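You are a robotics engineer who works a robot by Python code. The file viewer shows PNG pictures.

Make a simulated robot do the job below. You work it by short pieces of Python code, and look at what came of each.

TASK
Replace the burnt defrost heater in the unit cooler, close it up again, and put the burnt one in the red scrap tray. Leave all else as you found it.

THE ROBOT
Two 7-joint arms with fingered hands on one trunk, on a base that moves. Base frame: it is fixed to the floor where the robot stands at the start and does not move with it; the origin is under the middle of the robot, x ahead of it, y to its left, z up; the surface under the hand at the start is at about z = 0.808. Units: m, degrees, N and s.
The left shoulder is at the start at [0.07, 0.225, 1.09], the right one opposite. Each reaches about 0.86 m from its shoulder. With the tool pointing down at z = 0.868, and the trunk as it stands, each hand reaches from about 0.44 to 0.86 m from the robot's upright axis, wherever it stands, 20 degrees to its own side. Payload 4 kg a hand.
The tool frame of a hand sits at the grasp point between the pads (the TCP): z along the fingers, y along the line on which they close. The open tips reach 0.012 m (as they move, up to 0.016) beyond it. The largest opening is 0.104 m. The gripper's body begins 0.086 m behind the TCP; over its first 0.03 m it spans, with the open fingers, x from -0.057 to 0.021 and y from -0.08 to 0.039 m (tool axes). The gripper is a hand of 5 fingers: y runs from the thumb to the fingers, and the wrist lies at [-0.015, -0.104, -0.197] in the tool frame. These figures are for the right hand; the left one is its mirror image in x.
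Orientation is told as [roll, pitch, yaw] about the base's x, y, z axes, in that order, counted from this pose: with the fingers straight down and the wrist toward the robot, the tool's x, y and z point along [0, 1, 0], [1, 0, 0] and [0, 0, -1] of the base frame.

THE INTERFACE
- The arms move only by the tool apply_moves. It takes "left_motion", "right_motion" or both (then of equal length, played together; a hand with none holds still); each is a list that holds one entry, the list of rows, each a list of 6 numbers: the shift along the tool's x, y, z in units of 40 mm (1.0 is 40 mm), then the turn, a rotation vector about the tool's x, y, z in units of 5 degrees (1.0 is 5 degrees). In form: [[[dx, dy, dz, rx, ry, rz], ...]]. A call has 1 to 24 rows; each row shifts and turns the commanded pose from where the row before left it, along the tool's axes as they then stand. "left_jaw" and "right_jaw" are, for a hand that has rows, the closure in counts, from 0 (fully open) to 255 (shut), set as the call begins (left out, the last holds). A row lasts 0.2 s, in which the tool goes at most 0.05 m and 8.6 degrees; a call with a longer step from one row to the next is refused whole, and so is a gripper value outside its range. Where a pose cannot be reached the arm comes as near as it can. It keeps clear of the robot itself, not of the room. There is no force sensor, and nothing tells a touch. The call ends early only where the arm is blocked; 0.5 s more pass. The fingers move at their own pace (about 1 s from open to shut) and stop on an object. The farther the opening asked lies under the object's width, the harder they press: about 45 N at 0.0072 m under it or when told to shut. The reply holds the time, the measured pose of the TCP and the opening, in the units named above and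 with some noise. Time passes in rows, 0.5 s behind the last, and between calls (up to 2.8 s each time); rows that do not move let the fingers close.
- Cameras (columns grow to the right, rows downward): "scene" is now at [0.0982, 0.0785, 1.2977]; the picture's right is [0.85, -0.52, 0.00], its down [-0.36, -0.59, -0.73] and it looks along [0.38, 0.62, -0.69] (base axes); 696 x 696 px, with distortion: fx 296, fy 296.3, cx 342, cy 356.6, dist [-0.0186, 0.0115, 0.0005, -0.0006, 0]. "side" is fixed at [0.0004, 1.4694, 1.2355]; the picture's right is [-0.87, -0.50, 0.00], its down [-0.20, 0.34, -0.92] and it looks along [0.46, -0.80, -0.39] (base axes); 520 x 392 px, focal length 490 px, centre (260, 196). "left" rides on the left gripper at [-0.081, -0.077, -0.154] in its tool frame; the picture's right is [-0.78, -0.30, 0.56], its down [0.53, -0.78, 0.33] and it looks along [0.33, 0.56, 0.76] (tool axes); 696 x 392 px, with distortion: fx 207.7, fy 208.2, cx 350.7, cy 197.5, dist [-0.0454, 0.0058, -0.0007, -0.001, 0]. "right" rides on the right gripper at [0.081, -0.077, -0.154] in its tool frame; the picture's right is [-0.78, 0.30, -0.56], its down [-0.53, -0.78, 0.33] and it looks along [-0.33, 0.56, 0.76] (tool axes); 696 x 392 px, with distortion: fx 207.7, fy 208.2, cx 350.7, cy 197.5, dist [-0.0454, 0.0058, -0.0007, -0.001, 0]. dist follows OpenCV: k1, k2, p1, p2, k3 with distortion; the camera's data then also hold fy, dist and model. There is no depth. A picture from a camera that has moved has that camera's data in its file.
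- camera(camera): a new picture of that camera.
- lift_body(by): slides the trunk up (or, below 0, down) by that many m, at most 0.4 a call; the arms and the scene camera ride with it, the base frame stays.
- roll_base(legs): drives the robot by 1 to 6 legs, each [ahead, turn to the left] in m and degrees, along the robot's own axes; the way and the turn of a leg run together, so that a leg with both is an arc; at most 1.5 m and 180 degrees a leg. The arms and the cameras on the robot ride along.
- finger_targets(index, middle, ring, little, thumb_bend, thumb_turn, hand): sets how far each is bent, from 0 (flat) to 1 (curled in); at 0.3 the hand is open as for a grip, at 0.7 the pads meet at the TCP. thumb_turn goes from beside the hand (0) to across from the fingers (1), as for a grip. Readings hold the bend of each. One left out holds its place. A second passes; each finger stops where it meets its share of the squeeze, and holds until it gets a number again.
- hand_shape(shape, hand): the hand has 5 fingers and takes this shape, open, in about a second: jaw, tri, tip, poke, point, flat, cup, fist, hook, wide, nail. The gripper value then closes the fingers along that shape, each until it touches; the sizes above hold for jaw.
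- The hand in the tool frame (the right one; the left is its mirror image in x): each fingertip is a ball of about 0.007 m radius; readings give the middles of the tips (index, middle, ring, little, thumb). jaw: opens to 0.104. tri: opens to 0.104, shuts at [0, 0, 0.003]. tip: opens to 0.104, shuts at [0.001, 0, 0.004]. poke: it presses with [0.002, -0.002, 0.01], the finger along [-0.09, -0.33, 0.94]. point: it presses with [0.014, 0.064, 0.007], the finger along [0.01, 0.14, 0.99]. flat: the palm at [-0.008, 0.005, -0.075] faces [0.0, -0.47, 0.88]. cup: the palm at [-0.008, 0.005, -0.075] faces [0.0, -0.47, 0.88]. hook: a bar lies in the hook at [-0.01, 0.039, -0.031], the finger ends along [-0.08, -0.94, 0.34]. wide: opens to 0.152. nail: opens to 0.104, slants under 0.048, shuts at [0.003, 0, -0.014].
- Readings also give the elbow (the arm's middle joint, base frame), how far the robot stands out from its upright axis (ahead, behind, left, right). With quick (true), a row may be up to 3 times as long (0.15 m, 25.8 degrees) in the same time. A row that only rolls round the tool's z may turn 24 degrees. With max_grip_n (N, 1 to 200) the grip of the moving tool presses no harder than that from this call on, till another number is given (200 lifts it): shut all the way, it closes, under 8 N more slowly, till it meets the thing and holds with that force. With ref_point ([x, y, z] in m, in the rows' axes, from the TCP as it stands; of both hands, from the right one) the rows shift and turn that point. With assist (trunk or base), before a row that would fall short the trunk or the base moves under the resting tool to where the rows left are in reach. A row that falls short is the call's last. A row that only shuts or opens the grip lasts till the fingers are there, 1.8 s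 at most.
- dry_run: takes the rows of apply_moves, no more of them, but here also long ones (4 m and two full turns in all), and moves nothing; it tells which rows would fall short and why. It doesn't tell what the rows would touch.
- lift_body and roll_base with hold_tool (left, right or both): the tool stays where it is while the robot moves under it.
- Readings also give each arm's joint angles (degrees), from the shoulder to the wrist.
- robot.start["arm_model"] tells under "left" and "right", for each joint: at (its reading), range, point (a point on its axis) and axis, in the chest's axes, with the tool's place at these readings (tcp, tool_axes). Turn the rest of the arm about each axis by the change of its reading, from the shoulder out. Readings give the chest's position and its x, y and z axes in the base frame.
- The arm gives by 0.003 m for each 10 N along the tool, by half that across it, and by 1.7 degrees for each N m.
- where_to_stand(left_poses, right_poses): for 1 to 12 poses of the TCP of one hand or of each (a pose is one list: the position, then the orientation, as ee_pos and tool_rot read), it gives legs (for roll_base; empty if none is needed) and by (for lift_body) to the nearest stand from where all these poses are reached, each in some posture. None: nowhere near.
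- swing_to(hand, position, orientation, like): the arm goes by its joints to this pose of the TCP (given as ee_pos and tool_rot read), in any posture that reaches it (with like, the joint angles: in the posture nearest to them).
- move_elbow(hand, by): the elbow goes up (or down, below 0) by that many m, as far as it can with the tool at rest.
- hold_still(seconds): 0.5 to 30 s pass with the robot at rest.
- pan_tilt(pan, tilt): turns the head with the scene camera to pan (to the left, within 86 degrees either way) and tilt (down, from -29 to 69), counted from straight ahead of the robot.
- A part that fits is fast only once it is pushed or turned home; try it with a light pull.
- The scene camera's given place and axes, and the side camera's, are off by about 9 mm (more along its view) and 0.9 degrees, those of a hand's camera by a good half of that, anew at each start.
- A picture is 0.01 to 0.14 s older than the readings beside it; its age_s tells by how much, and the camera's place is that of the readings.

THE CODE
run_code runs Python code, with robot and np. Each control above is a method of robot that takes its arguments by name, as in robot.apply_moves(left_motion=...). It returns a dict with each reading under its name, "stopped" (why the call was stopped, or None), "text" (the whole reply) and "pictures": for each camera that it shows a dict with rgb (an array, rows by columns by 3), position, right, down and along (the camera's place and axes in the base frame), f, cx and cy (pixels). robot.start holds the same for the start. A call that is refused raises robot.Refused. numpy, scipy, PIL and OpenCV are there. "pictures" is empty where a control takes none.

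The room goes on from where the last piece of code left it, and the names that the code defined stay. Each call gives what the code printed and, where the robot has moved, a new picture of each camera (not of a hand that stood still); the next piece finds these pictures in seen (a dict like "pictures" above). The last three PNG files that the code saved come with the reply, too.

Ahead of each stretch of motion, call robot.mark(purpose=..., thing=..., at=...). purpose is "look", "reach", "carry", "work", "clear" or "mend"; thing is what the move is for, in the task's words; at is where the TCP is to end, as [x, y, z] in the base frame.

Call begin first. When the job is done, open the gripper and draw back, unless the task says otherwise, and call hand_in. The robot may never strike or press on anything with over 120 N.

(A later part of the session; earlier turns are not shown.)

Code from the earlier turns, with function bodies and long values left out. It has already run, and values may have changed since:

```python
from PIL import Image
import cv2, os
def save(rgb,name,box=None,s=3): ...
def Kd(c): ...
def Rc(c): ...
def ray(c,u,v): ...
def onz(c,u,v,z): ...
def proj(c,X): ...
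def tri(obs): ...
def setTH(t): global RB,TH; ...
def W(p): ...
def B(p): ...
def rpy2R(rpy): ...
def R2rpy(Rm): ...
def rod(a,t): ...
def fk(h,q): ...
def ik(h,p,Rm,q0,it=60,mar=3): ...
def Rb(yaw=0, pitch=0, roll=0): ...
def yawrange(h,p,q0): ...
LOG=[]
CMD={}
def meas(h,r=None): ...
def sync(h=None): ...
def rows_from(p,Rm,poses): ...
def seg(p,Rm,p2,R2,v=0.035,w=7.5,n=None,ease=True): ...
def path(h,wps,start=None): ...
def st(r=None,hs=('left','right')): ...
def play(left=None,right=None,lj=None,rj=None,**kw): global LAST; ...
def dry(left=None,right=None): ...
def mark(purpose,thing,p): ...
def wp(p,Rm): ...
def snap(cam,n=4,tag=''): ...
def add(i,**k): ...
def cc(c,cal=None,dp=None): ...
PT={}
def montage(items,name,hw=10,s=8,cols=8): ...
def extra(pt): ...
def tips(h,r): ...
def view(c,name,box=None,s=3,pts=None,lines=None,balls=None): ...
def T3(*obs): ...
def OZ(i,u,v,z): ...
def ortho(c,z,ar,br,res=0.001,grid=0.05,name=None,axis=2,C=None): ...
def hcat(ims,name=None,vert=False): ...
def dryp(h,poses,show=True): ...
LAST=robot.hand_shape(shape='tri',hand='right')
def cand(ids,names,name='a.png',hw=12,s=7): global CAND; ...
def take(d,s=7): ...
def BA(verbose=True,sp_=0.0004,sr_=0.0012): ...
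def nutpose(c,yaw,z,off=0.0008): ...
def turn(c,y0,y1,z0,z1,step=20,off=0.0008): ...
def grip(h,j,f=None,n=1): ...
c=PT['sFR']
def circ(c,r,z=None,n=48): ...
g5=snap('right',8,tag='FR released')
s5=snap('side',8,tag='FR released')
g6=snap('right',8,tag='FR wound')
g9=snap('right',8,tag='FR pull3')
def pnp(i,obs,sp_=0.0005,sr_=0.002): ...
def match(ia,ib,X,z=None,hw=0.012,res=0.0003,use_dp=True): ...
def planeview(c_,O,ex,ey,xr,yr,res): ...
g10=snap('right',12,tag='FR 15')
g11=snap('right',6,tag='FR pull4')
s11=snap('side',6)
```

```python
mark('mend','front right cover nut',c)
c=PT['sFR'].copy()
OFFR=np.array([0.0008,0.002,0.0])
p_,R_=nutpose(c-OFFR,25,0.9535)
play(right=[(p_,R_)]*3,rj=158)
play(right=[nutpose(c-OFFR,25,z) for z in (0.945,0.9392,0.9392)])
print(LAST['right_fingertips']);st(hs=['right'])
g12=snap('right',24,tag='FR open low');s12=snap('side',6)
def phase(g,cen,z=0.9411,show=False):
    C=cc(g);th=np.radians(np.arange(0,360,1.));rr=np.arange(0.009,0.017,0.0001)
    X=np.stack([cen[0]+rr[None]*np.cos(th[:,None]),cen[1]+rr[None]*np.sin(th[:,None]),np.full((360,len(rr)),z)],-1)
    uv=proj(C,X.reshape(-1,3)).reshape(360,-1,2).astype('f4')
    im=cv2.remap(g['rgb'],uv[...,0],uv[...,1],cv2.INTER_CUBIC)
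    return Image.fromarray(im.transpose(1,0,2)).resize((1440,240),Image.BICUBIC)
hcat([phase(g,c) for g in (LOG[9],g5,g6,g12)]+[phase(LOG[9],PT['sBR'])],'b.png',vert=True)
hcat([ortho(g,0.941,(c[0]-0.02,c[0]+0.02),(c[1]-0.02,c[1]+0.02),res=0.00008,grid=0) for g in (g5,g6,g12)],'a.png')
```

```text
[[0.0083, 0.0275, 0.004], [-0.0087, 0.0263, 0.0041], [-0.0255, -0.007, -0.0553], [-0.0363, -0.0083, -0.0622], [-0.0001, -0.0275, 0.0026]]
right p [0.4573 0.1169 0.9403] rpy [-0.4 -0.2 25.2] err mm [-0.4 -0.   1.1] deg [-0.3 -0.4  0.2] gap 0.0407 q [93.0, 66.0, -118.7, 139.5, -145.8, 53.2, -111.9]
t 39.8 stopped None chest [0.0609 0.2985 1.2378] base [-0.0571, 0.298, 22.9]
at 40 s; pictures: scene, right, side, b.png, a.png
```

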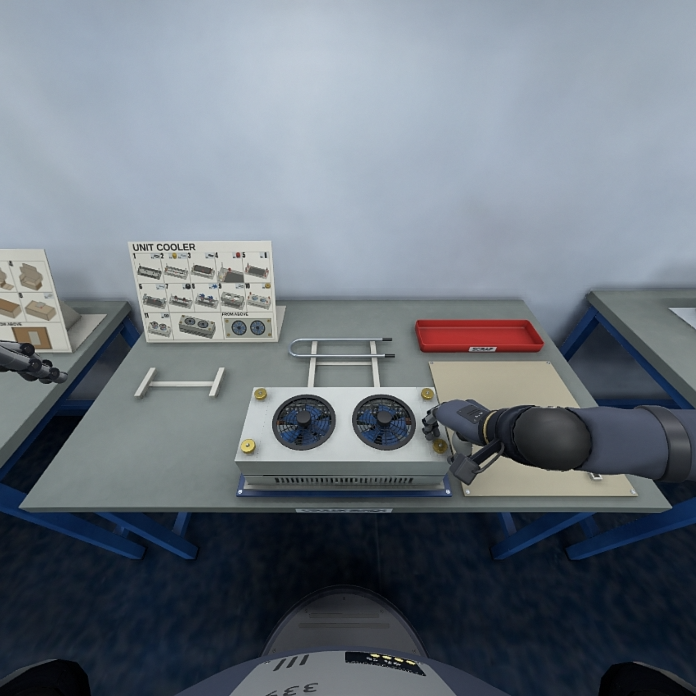

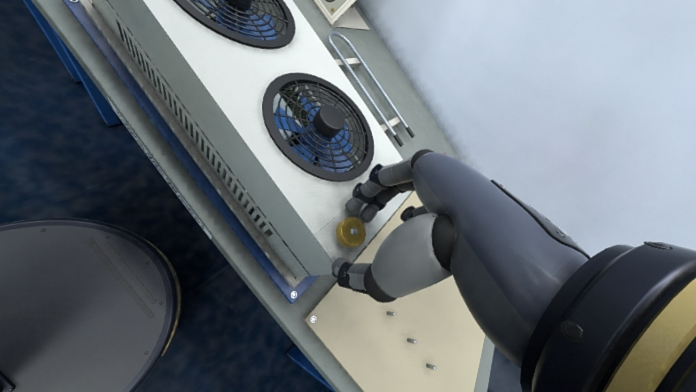

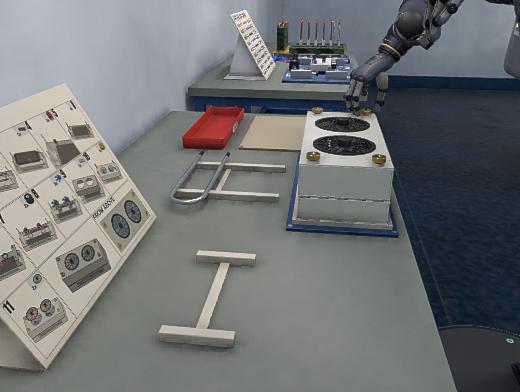

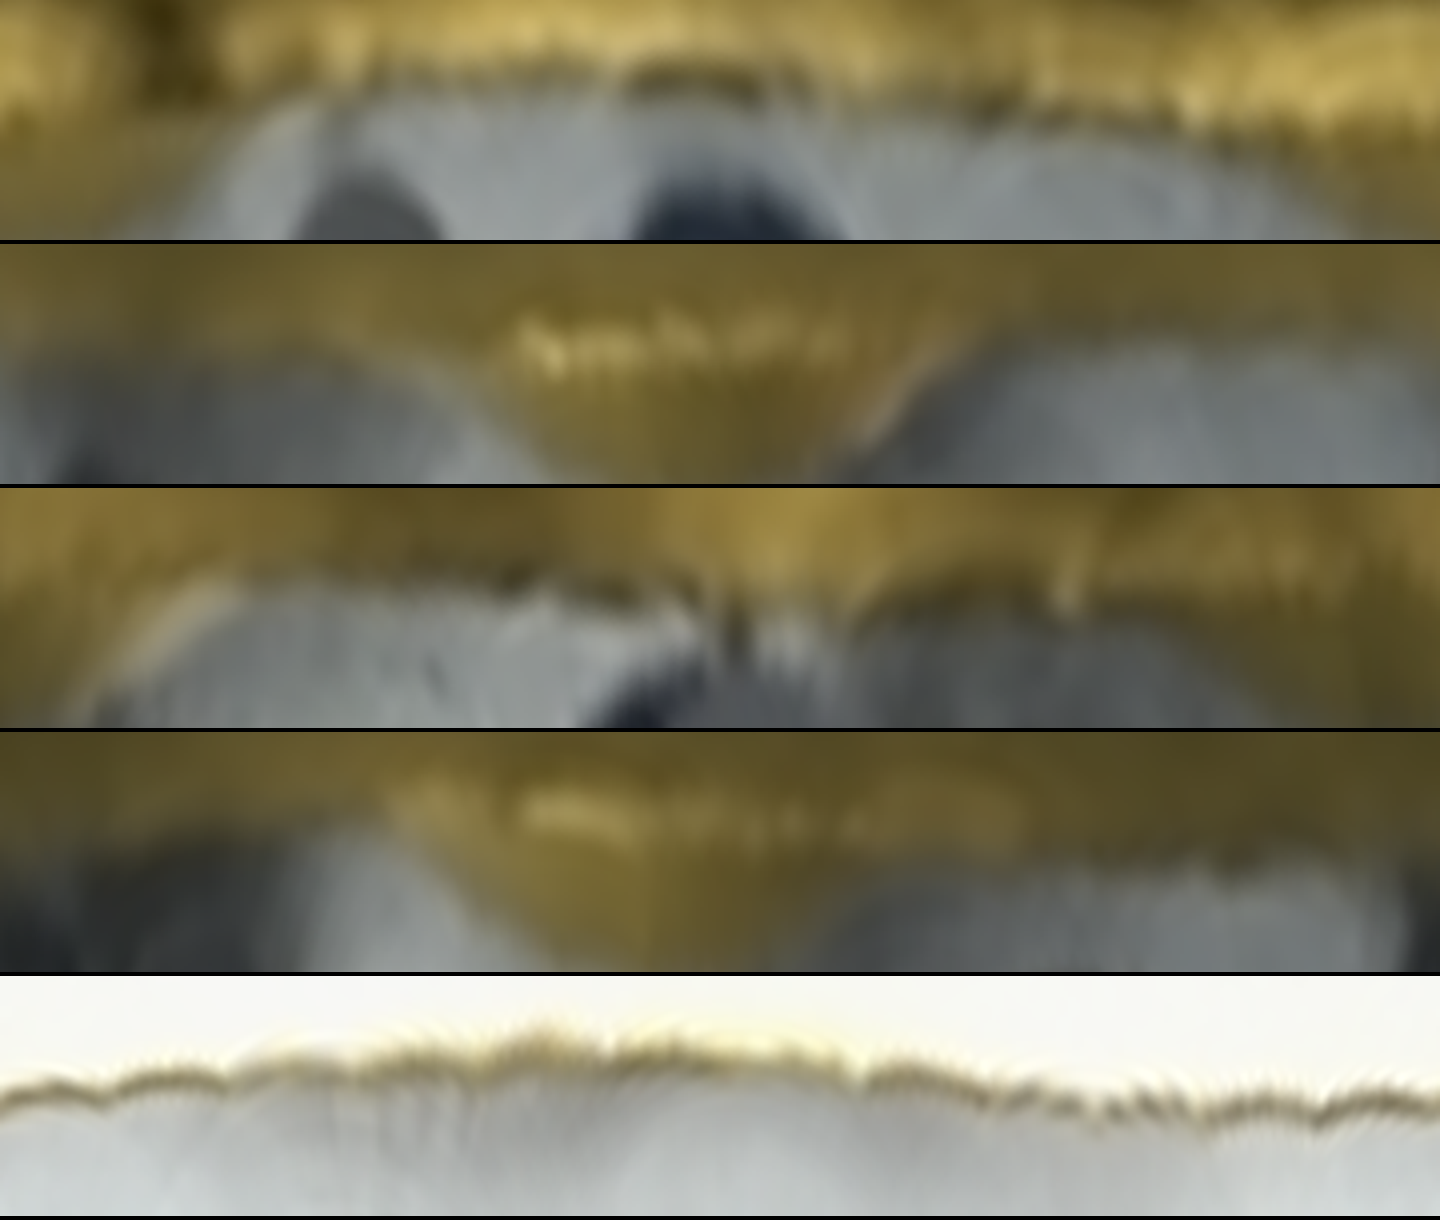

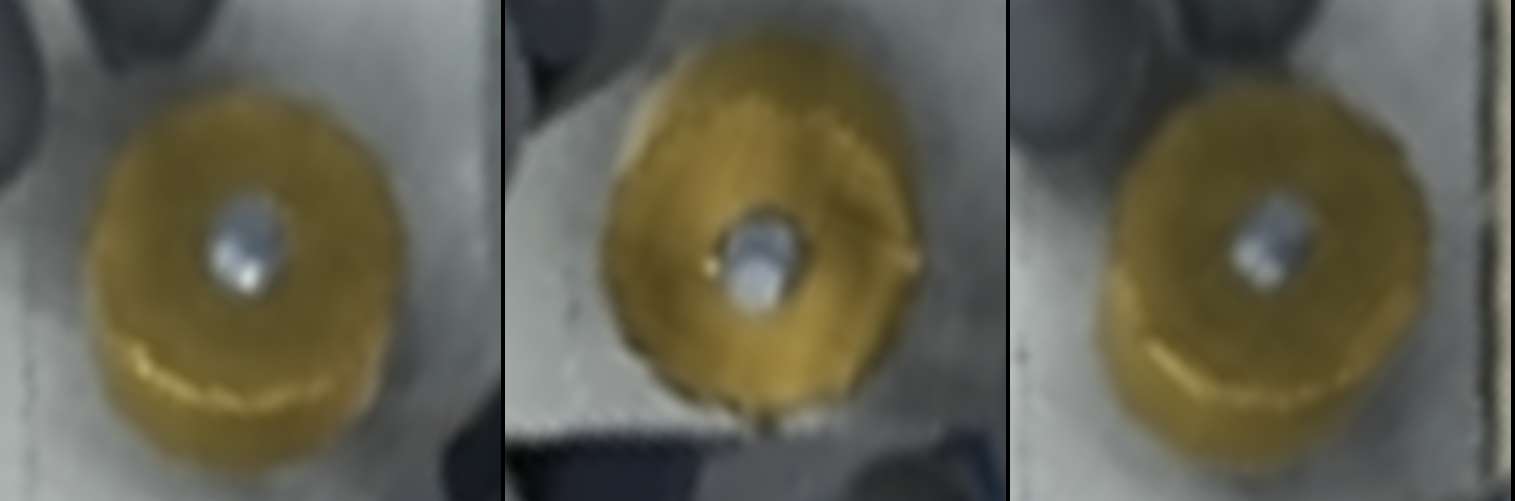

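```python
cc_=c+[0.0004,-0.0002,0]
play(right=[nutpose(cc_,25,0.9378)]*2)
print(LAST['right_fingertips']);st(hs=['right'])
grip('right',255,20,n=3)
print(LAST['right_fingertips']);st(hs=['right'])
mark('work','front right cover nut',c+[0,0,0.01])
for z in(0.9425,0.946):
    play(right=seg(*CMD['right'],*nutpose(cc_,25,z),n=2))
    print(LAST['right_fingertips']);st(hs=['right'])
    if meas('right')[0][2]>z-0.001:break
g13=snap('right',6,tag='FR pull5');s13=snap('side',6)
hcat([view(g,None,(325,200,385,280),9,lines=[circ(c,0.013,0.941),circ(c,0.013,0.932)]) for g in(g12,g13)],'a.png')
hcat([view(g,None,(340,85,395,130),9,pts=[c]) for g in(s12,s13)],'b.png')
```

```text
[[0.0083, 0.0275, 0.004], [-0.0097, 0.0264, 0.0039], [-0.0255, -0.007, -0.0553], [-0.0363, -0.0083, -0.0622], [0.0003, -0.029, 0.0028]]
right p [0.461  0.1195 0.9401] rpy [-0.3 -0.2 25.3] err mm [2.1 0.7 2.3] deg [-0.2 -0.3  0.3] gap 0.0412 q [92.8, 65.4, -118.5, 139.2, -145.8, 53.3, -111.6]
t 40.3 stopped None chest [0.0601 0.2989 1.2389] base [-0.0571, 0.298, 22.9]
[[0.01, 0.0178, 0.0039], [-0.0083, 0.0166, 0.0039], [-0.0255, -0.007, -0.0553], [-0.0363, -0.0083, -0.0622], [-0.0012, -0.0185, 0.0031]]
right p [0.4609 0.1191 0.9404] rpy [-0.4  0.  25.2] err mm [1.9 0.4 2.6] deg [-0.4 -0.2  0.2] gap 0.0228 q [93.1, 65.3, -118.5, 139.1, -145.0, 53.4, -111.9]
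t 41.4 stopped None chest [0.0602 0.2987 1.2389] base [-0.0571, 0.298, 22.9]
[[0.009, 0.0127, 0.0041], [-0.009, 0.0096, 0.0041], [-0.0249, -0.0074, -0.0565], [-0.0356, -0.008, -0.0635], [-0.0008, -0.0123, 0.0026]]
right p [0.4601 0.1174 0.9422] rpy [-0.4  0.  25.2] err mm [ 1.2 -1.4 -0.3] deg [-0.4 -0.2  0.2] gap 0.0078 q [93.2, 65.6, -118.4, 139.4, -144.9, 53.7, -112.0]
t 42.3 stopped None chest [0.0615 0.2974 1.2387] base [-0.0571, 0.2981, 22.9]
at 42 s; pictures: scene, right, side, a.png, b.png
```

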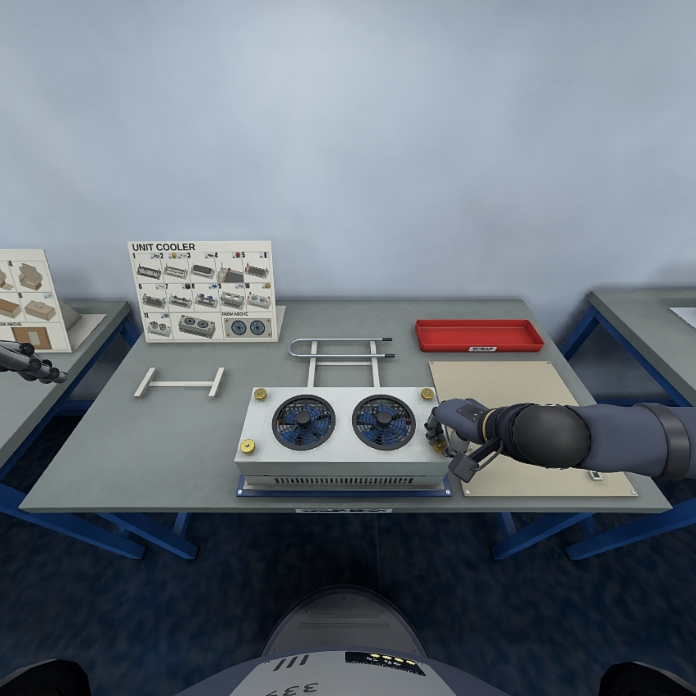

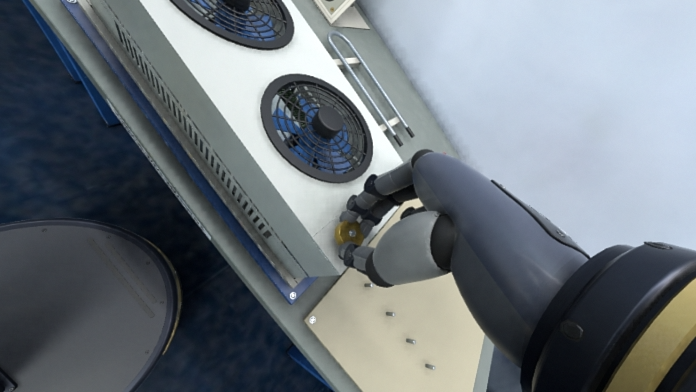

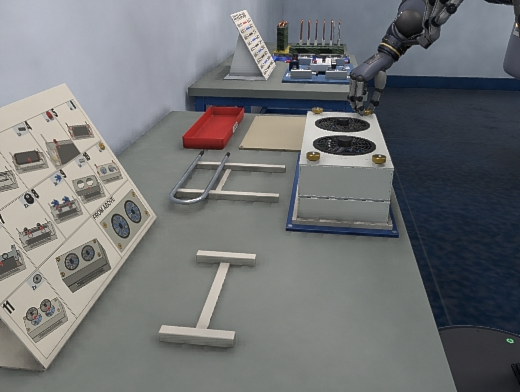

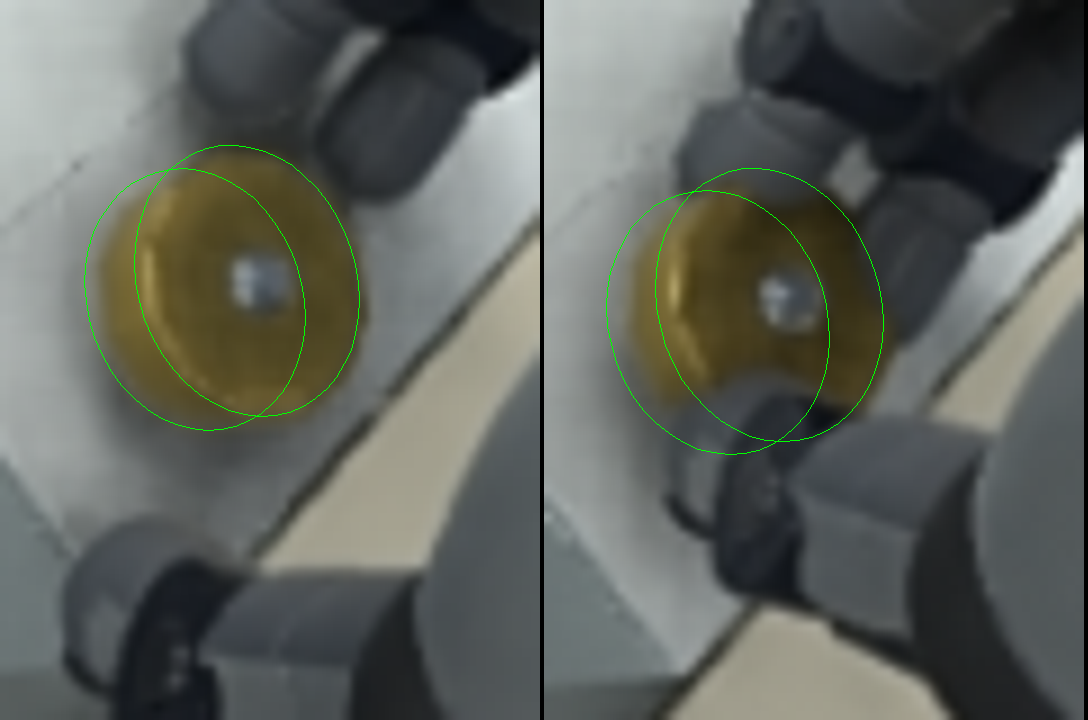

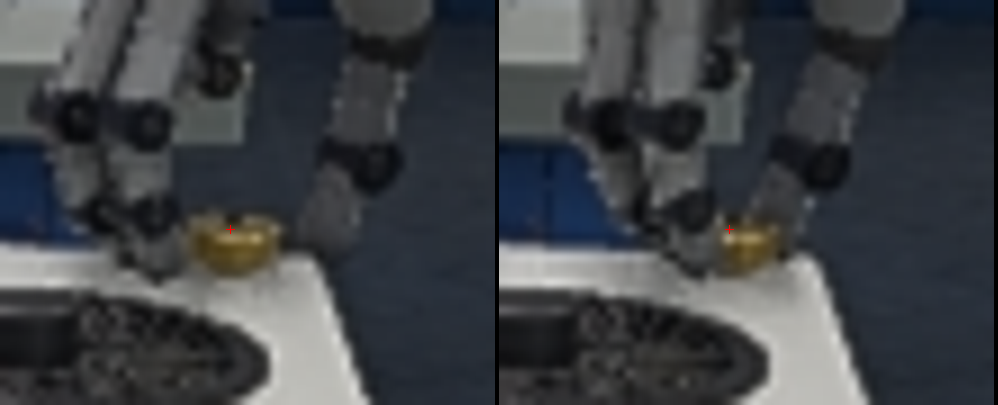

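```python
for z in(0.946,0.949):
    play(right=seg(*CMD['right'],*nutpose(cc_,25,z),n=2))
    print(LAST['right_fingertips']);st(hs=['right'])
    if meas('right')[0][2]>z-0.001:break
g14=snap('right',6,tag='FR pull6');s14=snap('side',6)
hcat([view(g,None,(325,200,385,280),9,lines=[circ(c,0.013,0.941),circ(c,0.013,0.932)]) for g in(g13,g14)],'a.png')
hcat([view(g,None,(340,85,395,130),9,pts=[c]) for g in(s13,s14)],'b.png')
```

```text
[[0.01, 0.0128, 0.0044], [-0.0096, 0.0061, 0.003], [-0.0253, -0.007, -0.0634], [-0.0359, -0.0063, -0.0684], [-0.001, -0.0114, 0.0034]]
right p [0.4598 0.1174 0.9415] rpy [-0.3  0.3 25. ] err mm [ 0.8 -1.4 -4.5] deg [-0.4  0.1  0. ] gap 0.0059 q [93.4, 65.8, -118.4, 139.6, -144.4, 53.7, -112.3]
t 43.1 stopped None chest [0.0617 0.2975 1.2385] base [-0.0571, 0.298, 22.9]
[[0.0079, 0.0138, 0.004], [-0.011, 0.007, 0.0034], [-0.025, -0.0046, -0.0648], [-0.0367, -0.0064, -0.07], [-0.0008, -0.0109, 0.0024]]
right p [0.4587 0.1163 0.9426] rpy [-0.2  0.3 25.1] err mm [-0.3 -2.4 -6.4] deg [-0.3  0.2  0.1] gap 0.0054 q [93.5, 65.9, -118.3, 139.6, -144.1, 53.7, -112.5]
t 43.9 stopped None chest [0.062  0.2972 1.2385] base [-0.0571, 0.298, 22.9]
at 44 s; pictures: scene, side, a.png, b.png
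```

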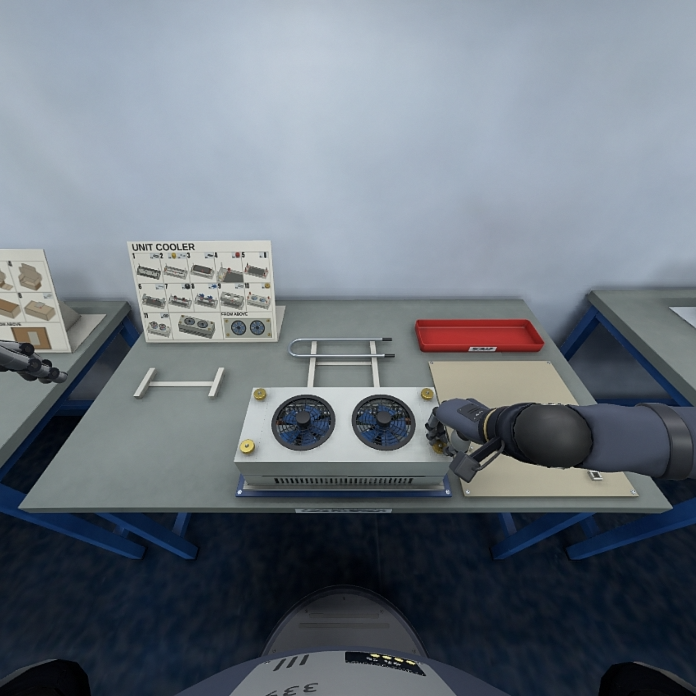

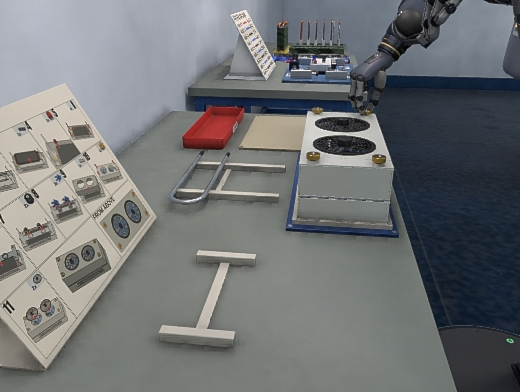

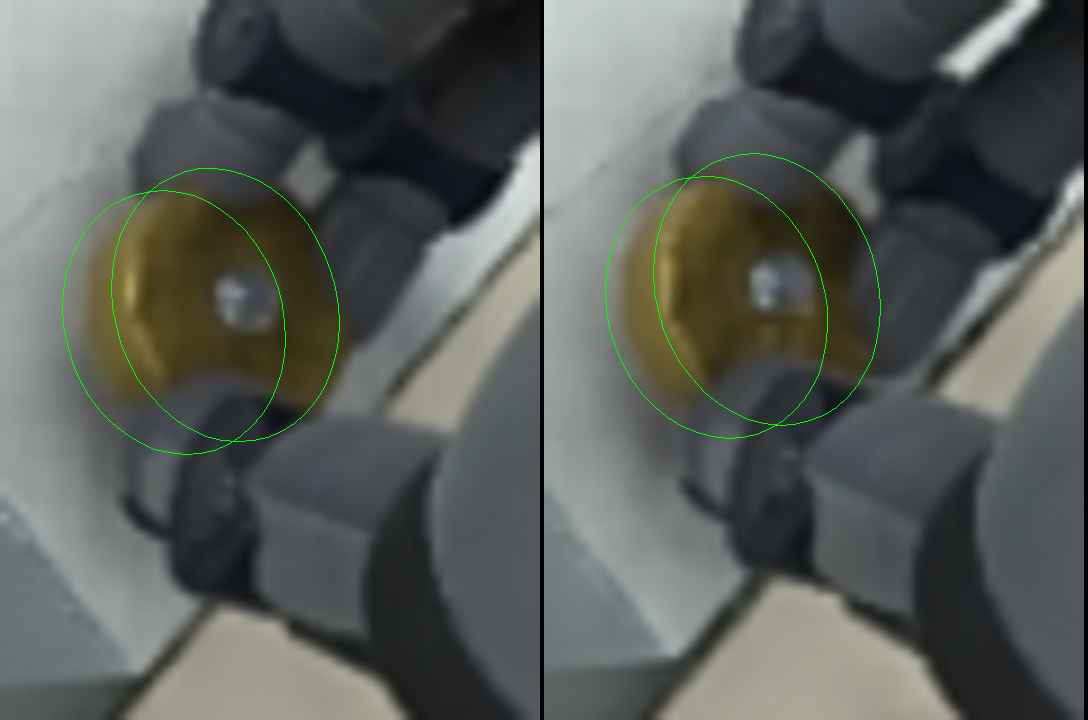

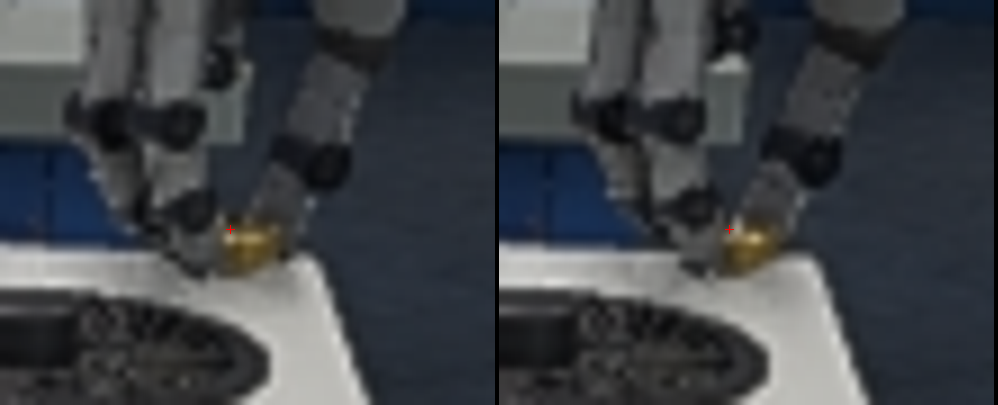

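```python
for z in(0.9515,0.954):
    play(right=seg(*CMD['right'],*nutpose(cc_,25,z),n=2))
    print(LAST['right_fingertips']);st(hs=['right'])
    if meas('right')[0][2]>z-0.003:break
g15=snap('right',6,tag='FR pull7');s15=snap('side',6)
hcat([view(g,None,(325,200,385,280),9,lines=[circ(c,0.013,0.941),circ(c,0.013,0.932)]) for g in(g14,g15)],'a.png')
hcat([view(g,None,(340,85,395,130),9,pts=[c]) for g in(s14,s15)],'b.png')
```

```text
[[0.0098, 0.0132, 0.0057], [-0.011, 0.007, 0.0034], [-0.025, -0.0046, -0.0648], [-0.0367, -0.0064, -0.07], [-0.0008, -0.0109, 0.0024]]
right p [0.4597 0.1159 0.9464] rpy [-0.1  0.4 25.3] err mm [ 0.8 -2.8 -5.1] deg [-0.3  0.3  0.3] gap 0.0053 q [93.8, 65.9, -118.2, 139.7, -143.6, 53.8, -112.7]
t 44.6 stopped None chest [0.0619 0.2968 1.2379] base [-0.0571, 0.298, 22.9]
[[0.0098, 0.0132, 0.0057], [-0.0102, 0.0063, 0.0051], [-0.025, -0.0046, -0.0648], [-0.0367, -0.0064, -0.07], [-0.0008, -0.0102, 0.002]]
right p [0.4602 0.1195 0.9541] rpy [-0.   0.3 25.3] err mm [1.2 0.8 0.1] deg [-0.1  0.3  0.3] gap 0.0049 q [95.1, 66.2, -117.4, 140.3, -141.5, 54.2, -113.6]
t 45.6 stopped None chest [0.0622 0.2977 1.238 ] base [-0.0571, 0.298, 22.9]
at 46 s; pictures: scene, right, side, a.png, b.png
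```

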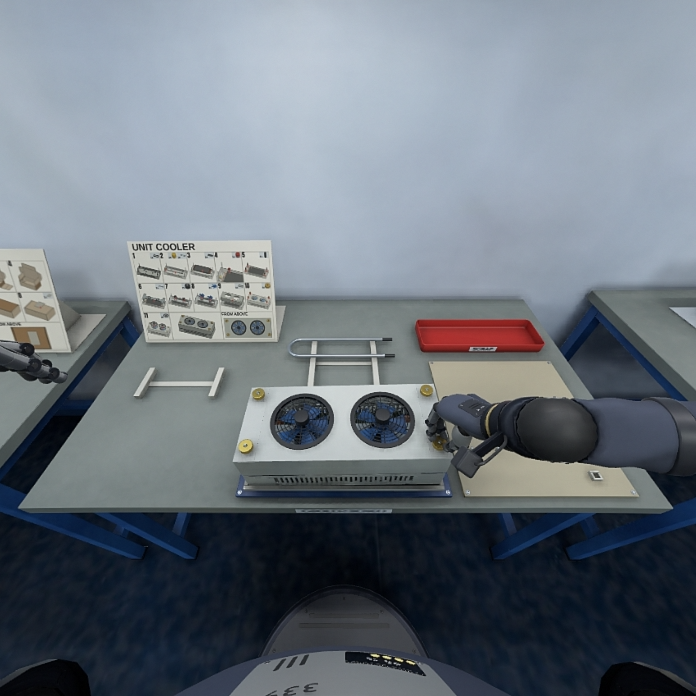

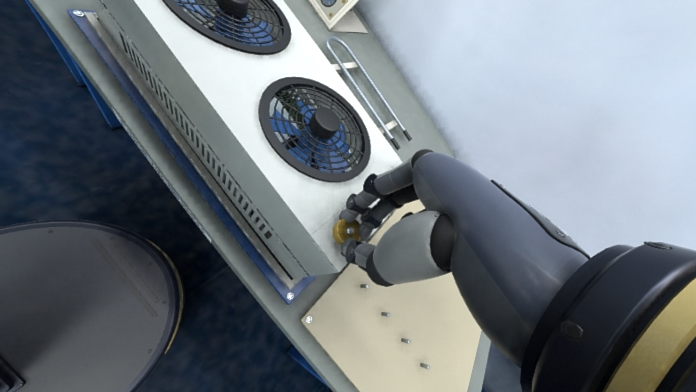

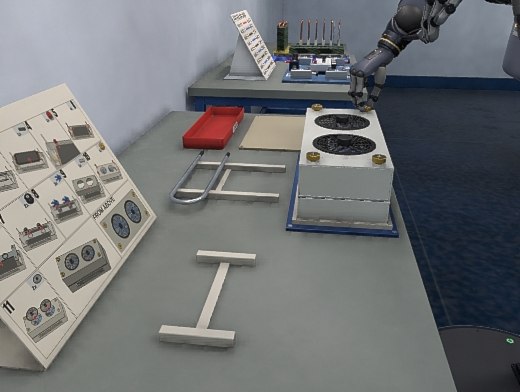

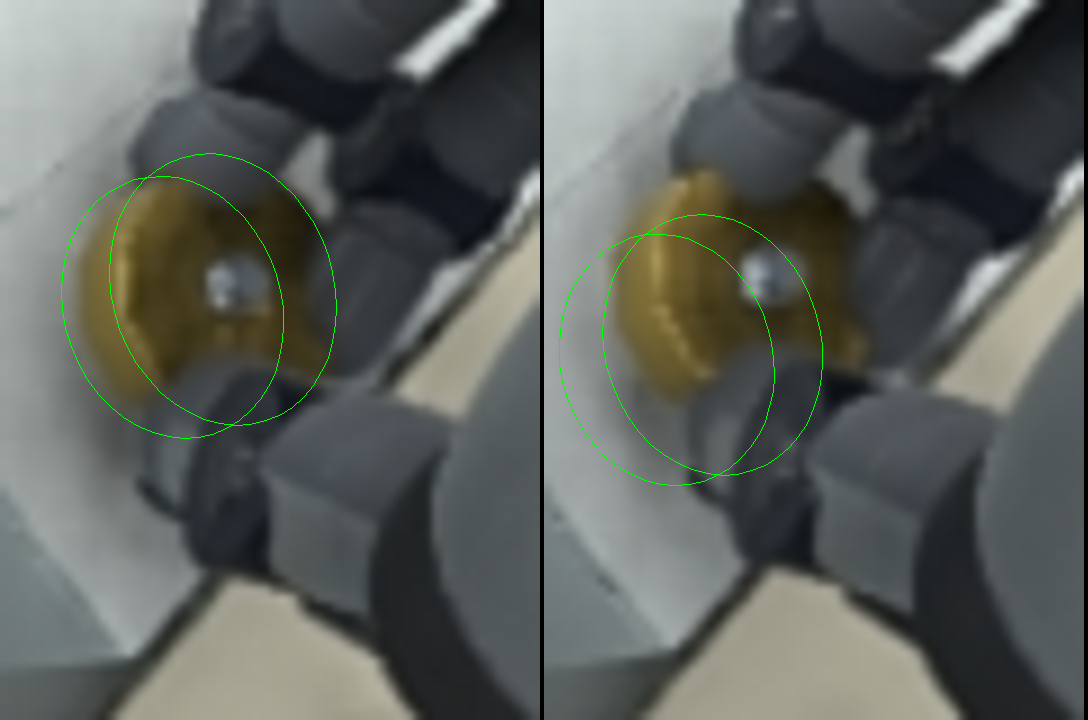

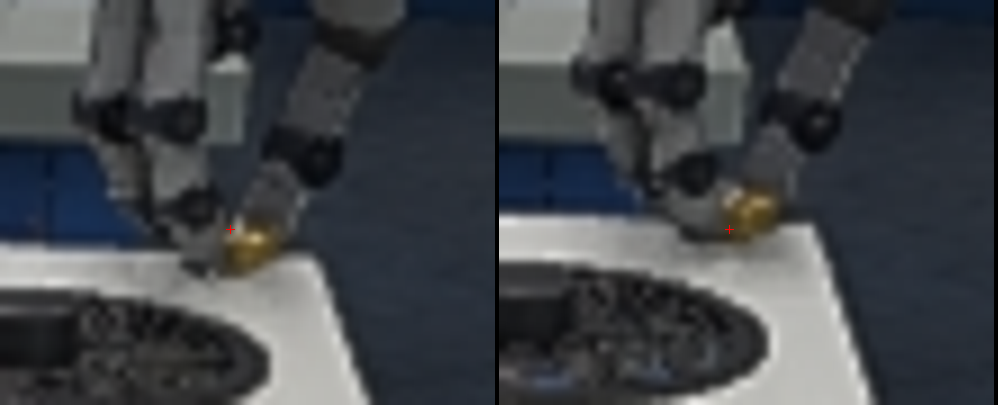

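```python
sc=snap('scene',8,'lifted');sd=snap('side',8,'lifted')
hcat([view(g,None,(270,95,410,250),5) for g in(LOG[5],sd)],'a.png')
hcat([view(g,None,(225,375,465,510),6) for g in(LOG[4],sc)],'b.png',vert=True)
hcat([view(g,None,(60,0,400,330),2.4) for g in(g14,g15)],'c.png')
```

```text
at 46 s; pictures: a.png, b.png, c.png
```

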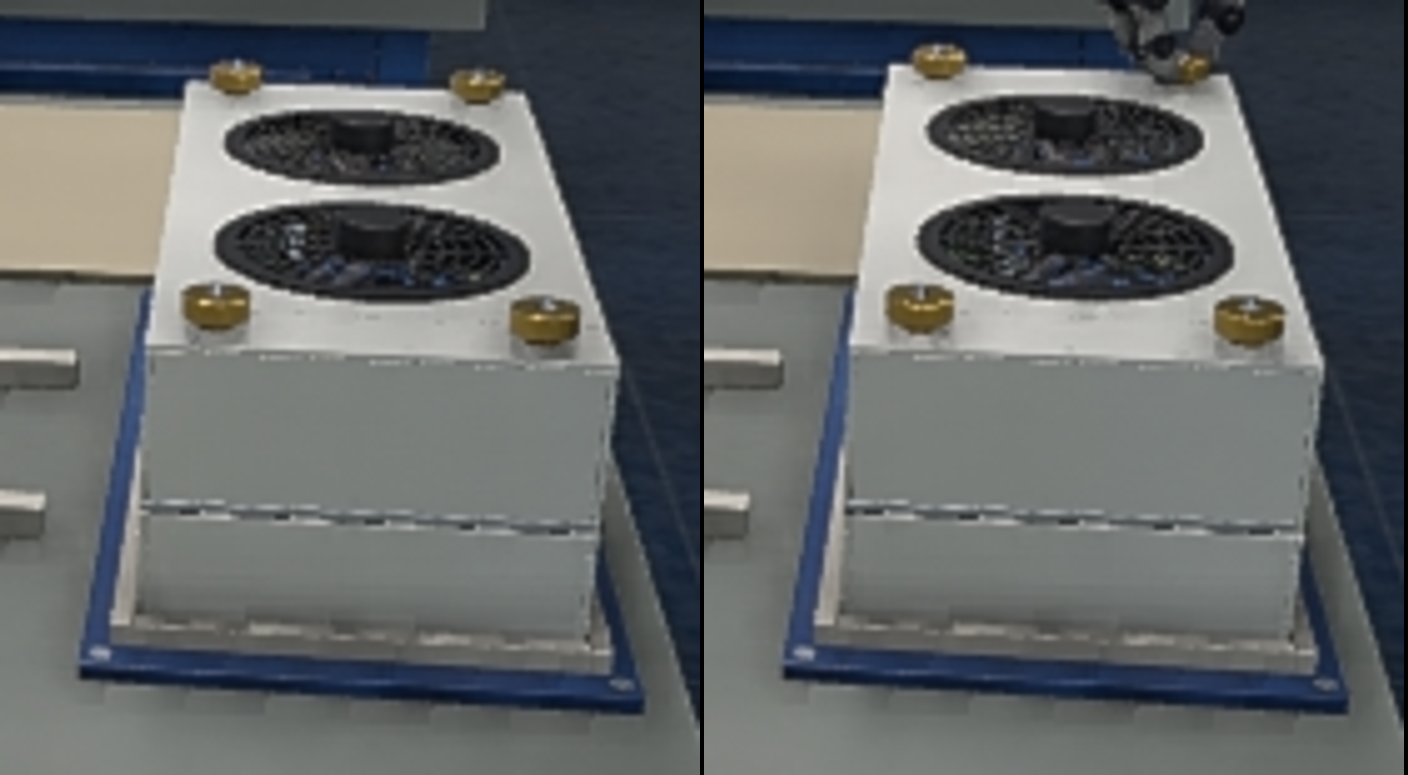

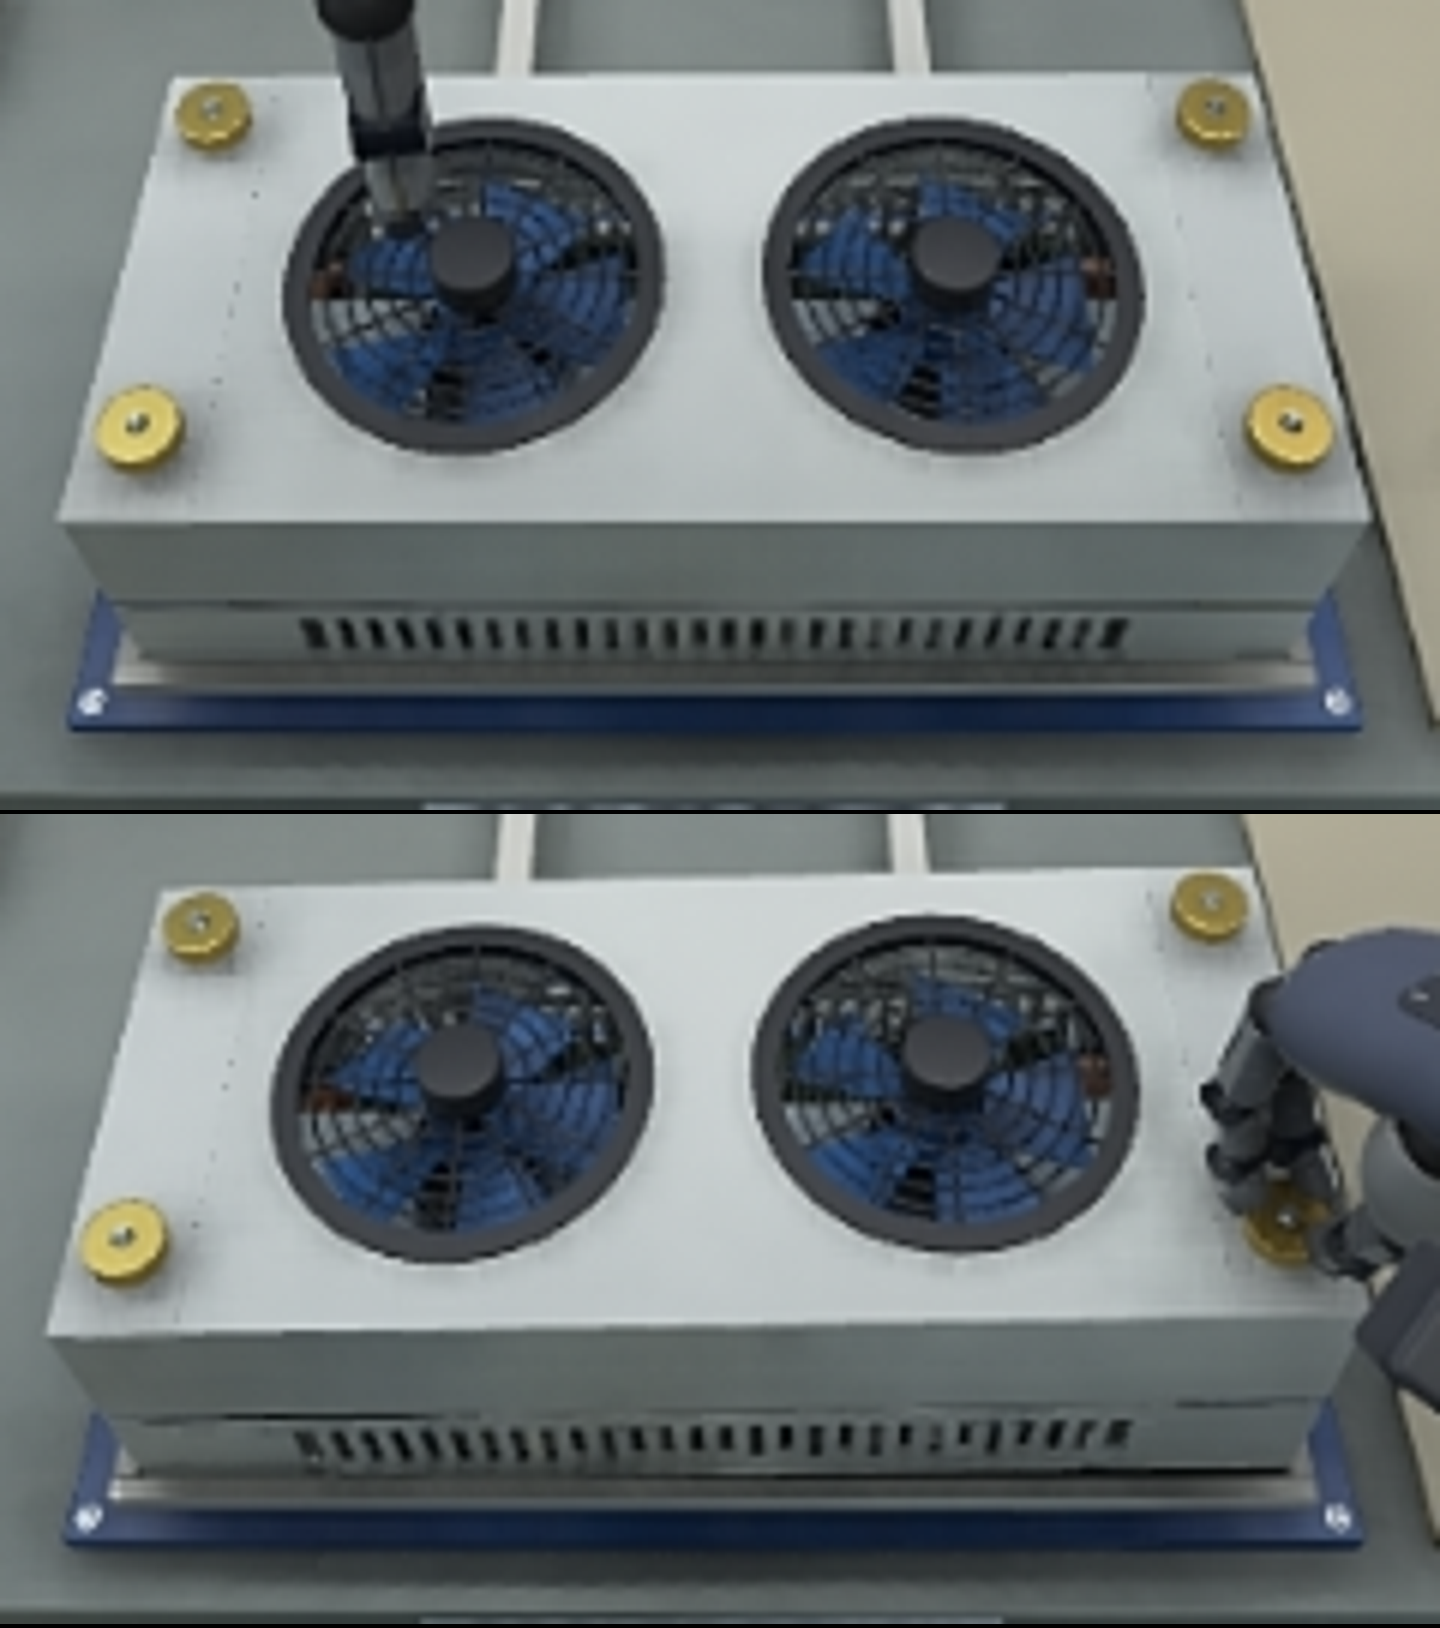

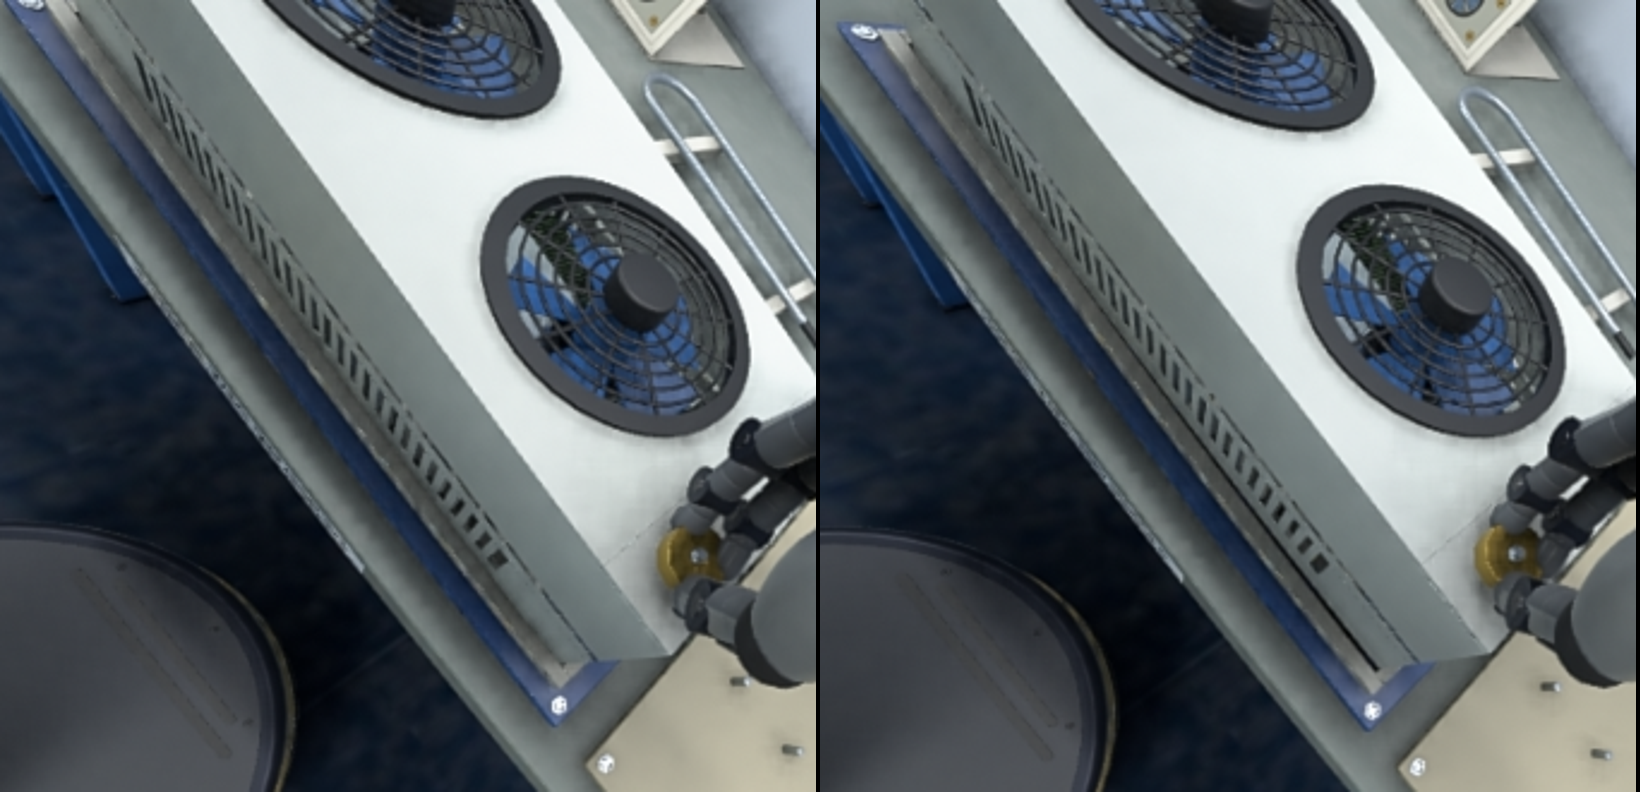

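```python
mark('mend','unit cooler',(0.459,0.117,0.940))
R_=CMD['right'][1]
play(right=seg(*CMD['right'],(0.4585,0.1165,0.9425),R_,n=4))
print(LAST['right_fingertips']);st(hs=['right'])
sd1=snap('side',8,'lowered');g16=snap('right',6,'lowered')
hcat([view(g,None,(270,95,410,250),5) for g in(LOG[5],sd1)],'a.png')
hcat([view(g,None,(60,0,400,330),2.4) for g in(g14,g16)],'c.png')
def diffim(a,b,box,s=5,k=3):
    d=np.clip(128+k*(a['rgb'].astype(float)-b['rgb']*(a['rgb'][box[1]:box[3],box[0]:box[2]].mean()/b['rgb'][box[1]:box[3],box[0]:box[2]].mean())),0,255).astype('u1')
    return Image.fromarray(d).crop(box).resize(((box[2]-box[0])*s,(box[3]-box[1])*s),Image.BICUBIC)
diffim(sd1,LOG[5],(270,95,410,250)).save('b.png')
```

```text
[[0.0098, 0.0132, 0.0057], [-0.0102, 0.0063, 0.0051], [-0.025, -0.0046, -0.0648], [-0.0367, -0.0064, -0.07], [-0.0008, -0.0102, 0.002]]
right p [0.4605 0.1155 0.944 ] rpy [ 0.   0.3 25.1] err mm [ 2.  -1.   1.5] deg [-0.1  0.3  0.1] gap 0.0049 q [93.4, 66.4, -117.9, 139.4, -143.6, 53.4, -113.2]
t 47.0 stopped None chest [0.0618 0.2976 1.238 ] base [-0.0571, 0.298, 22.9]
at 47 s; pictures: scene, right, side, a.png, c.png, b.png
```

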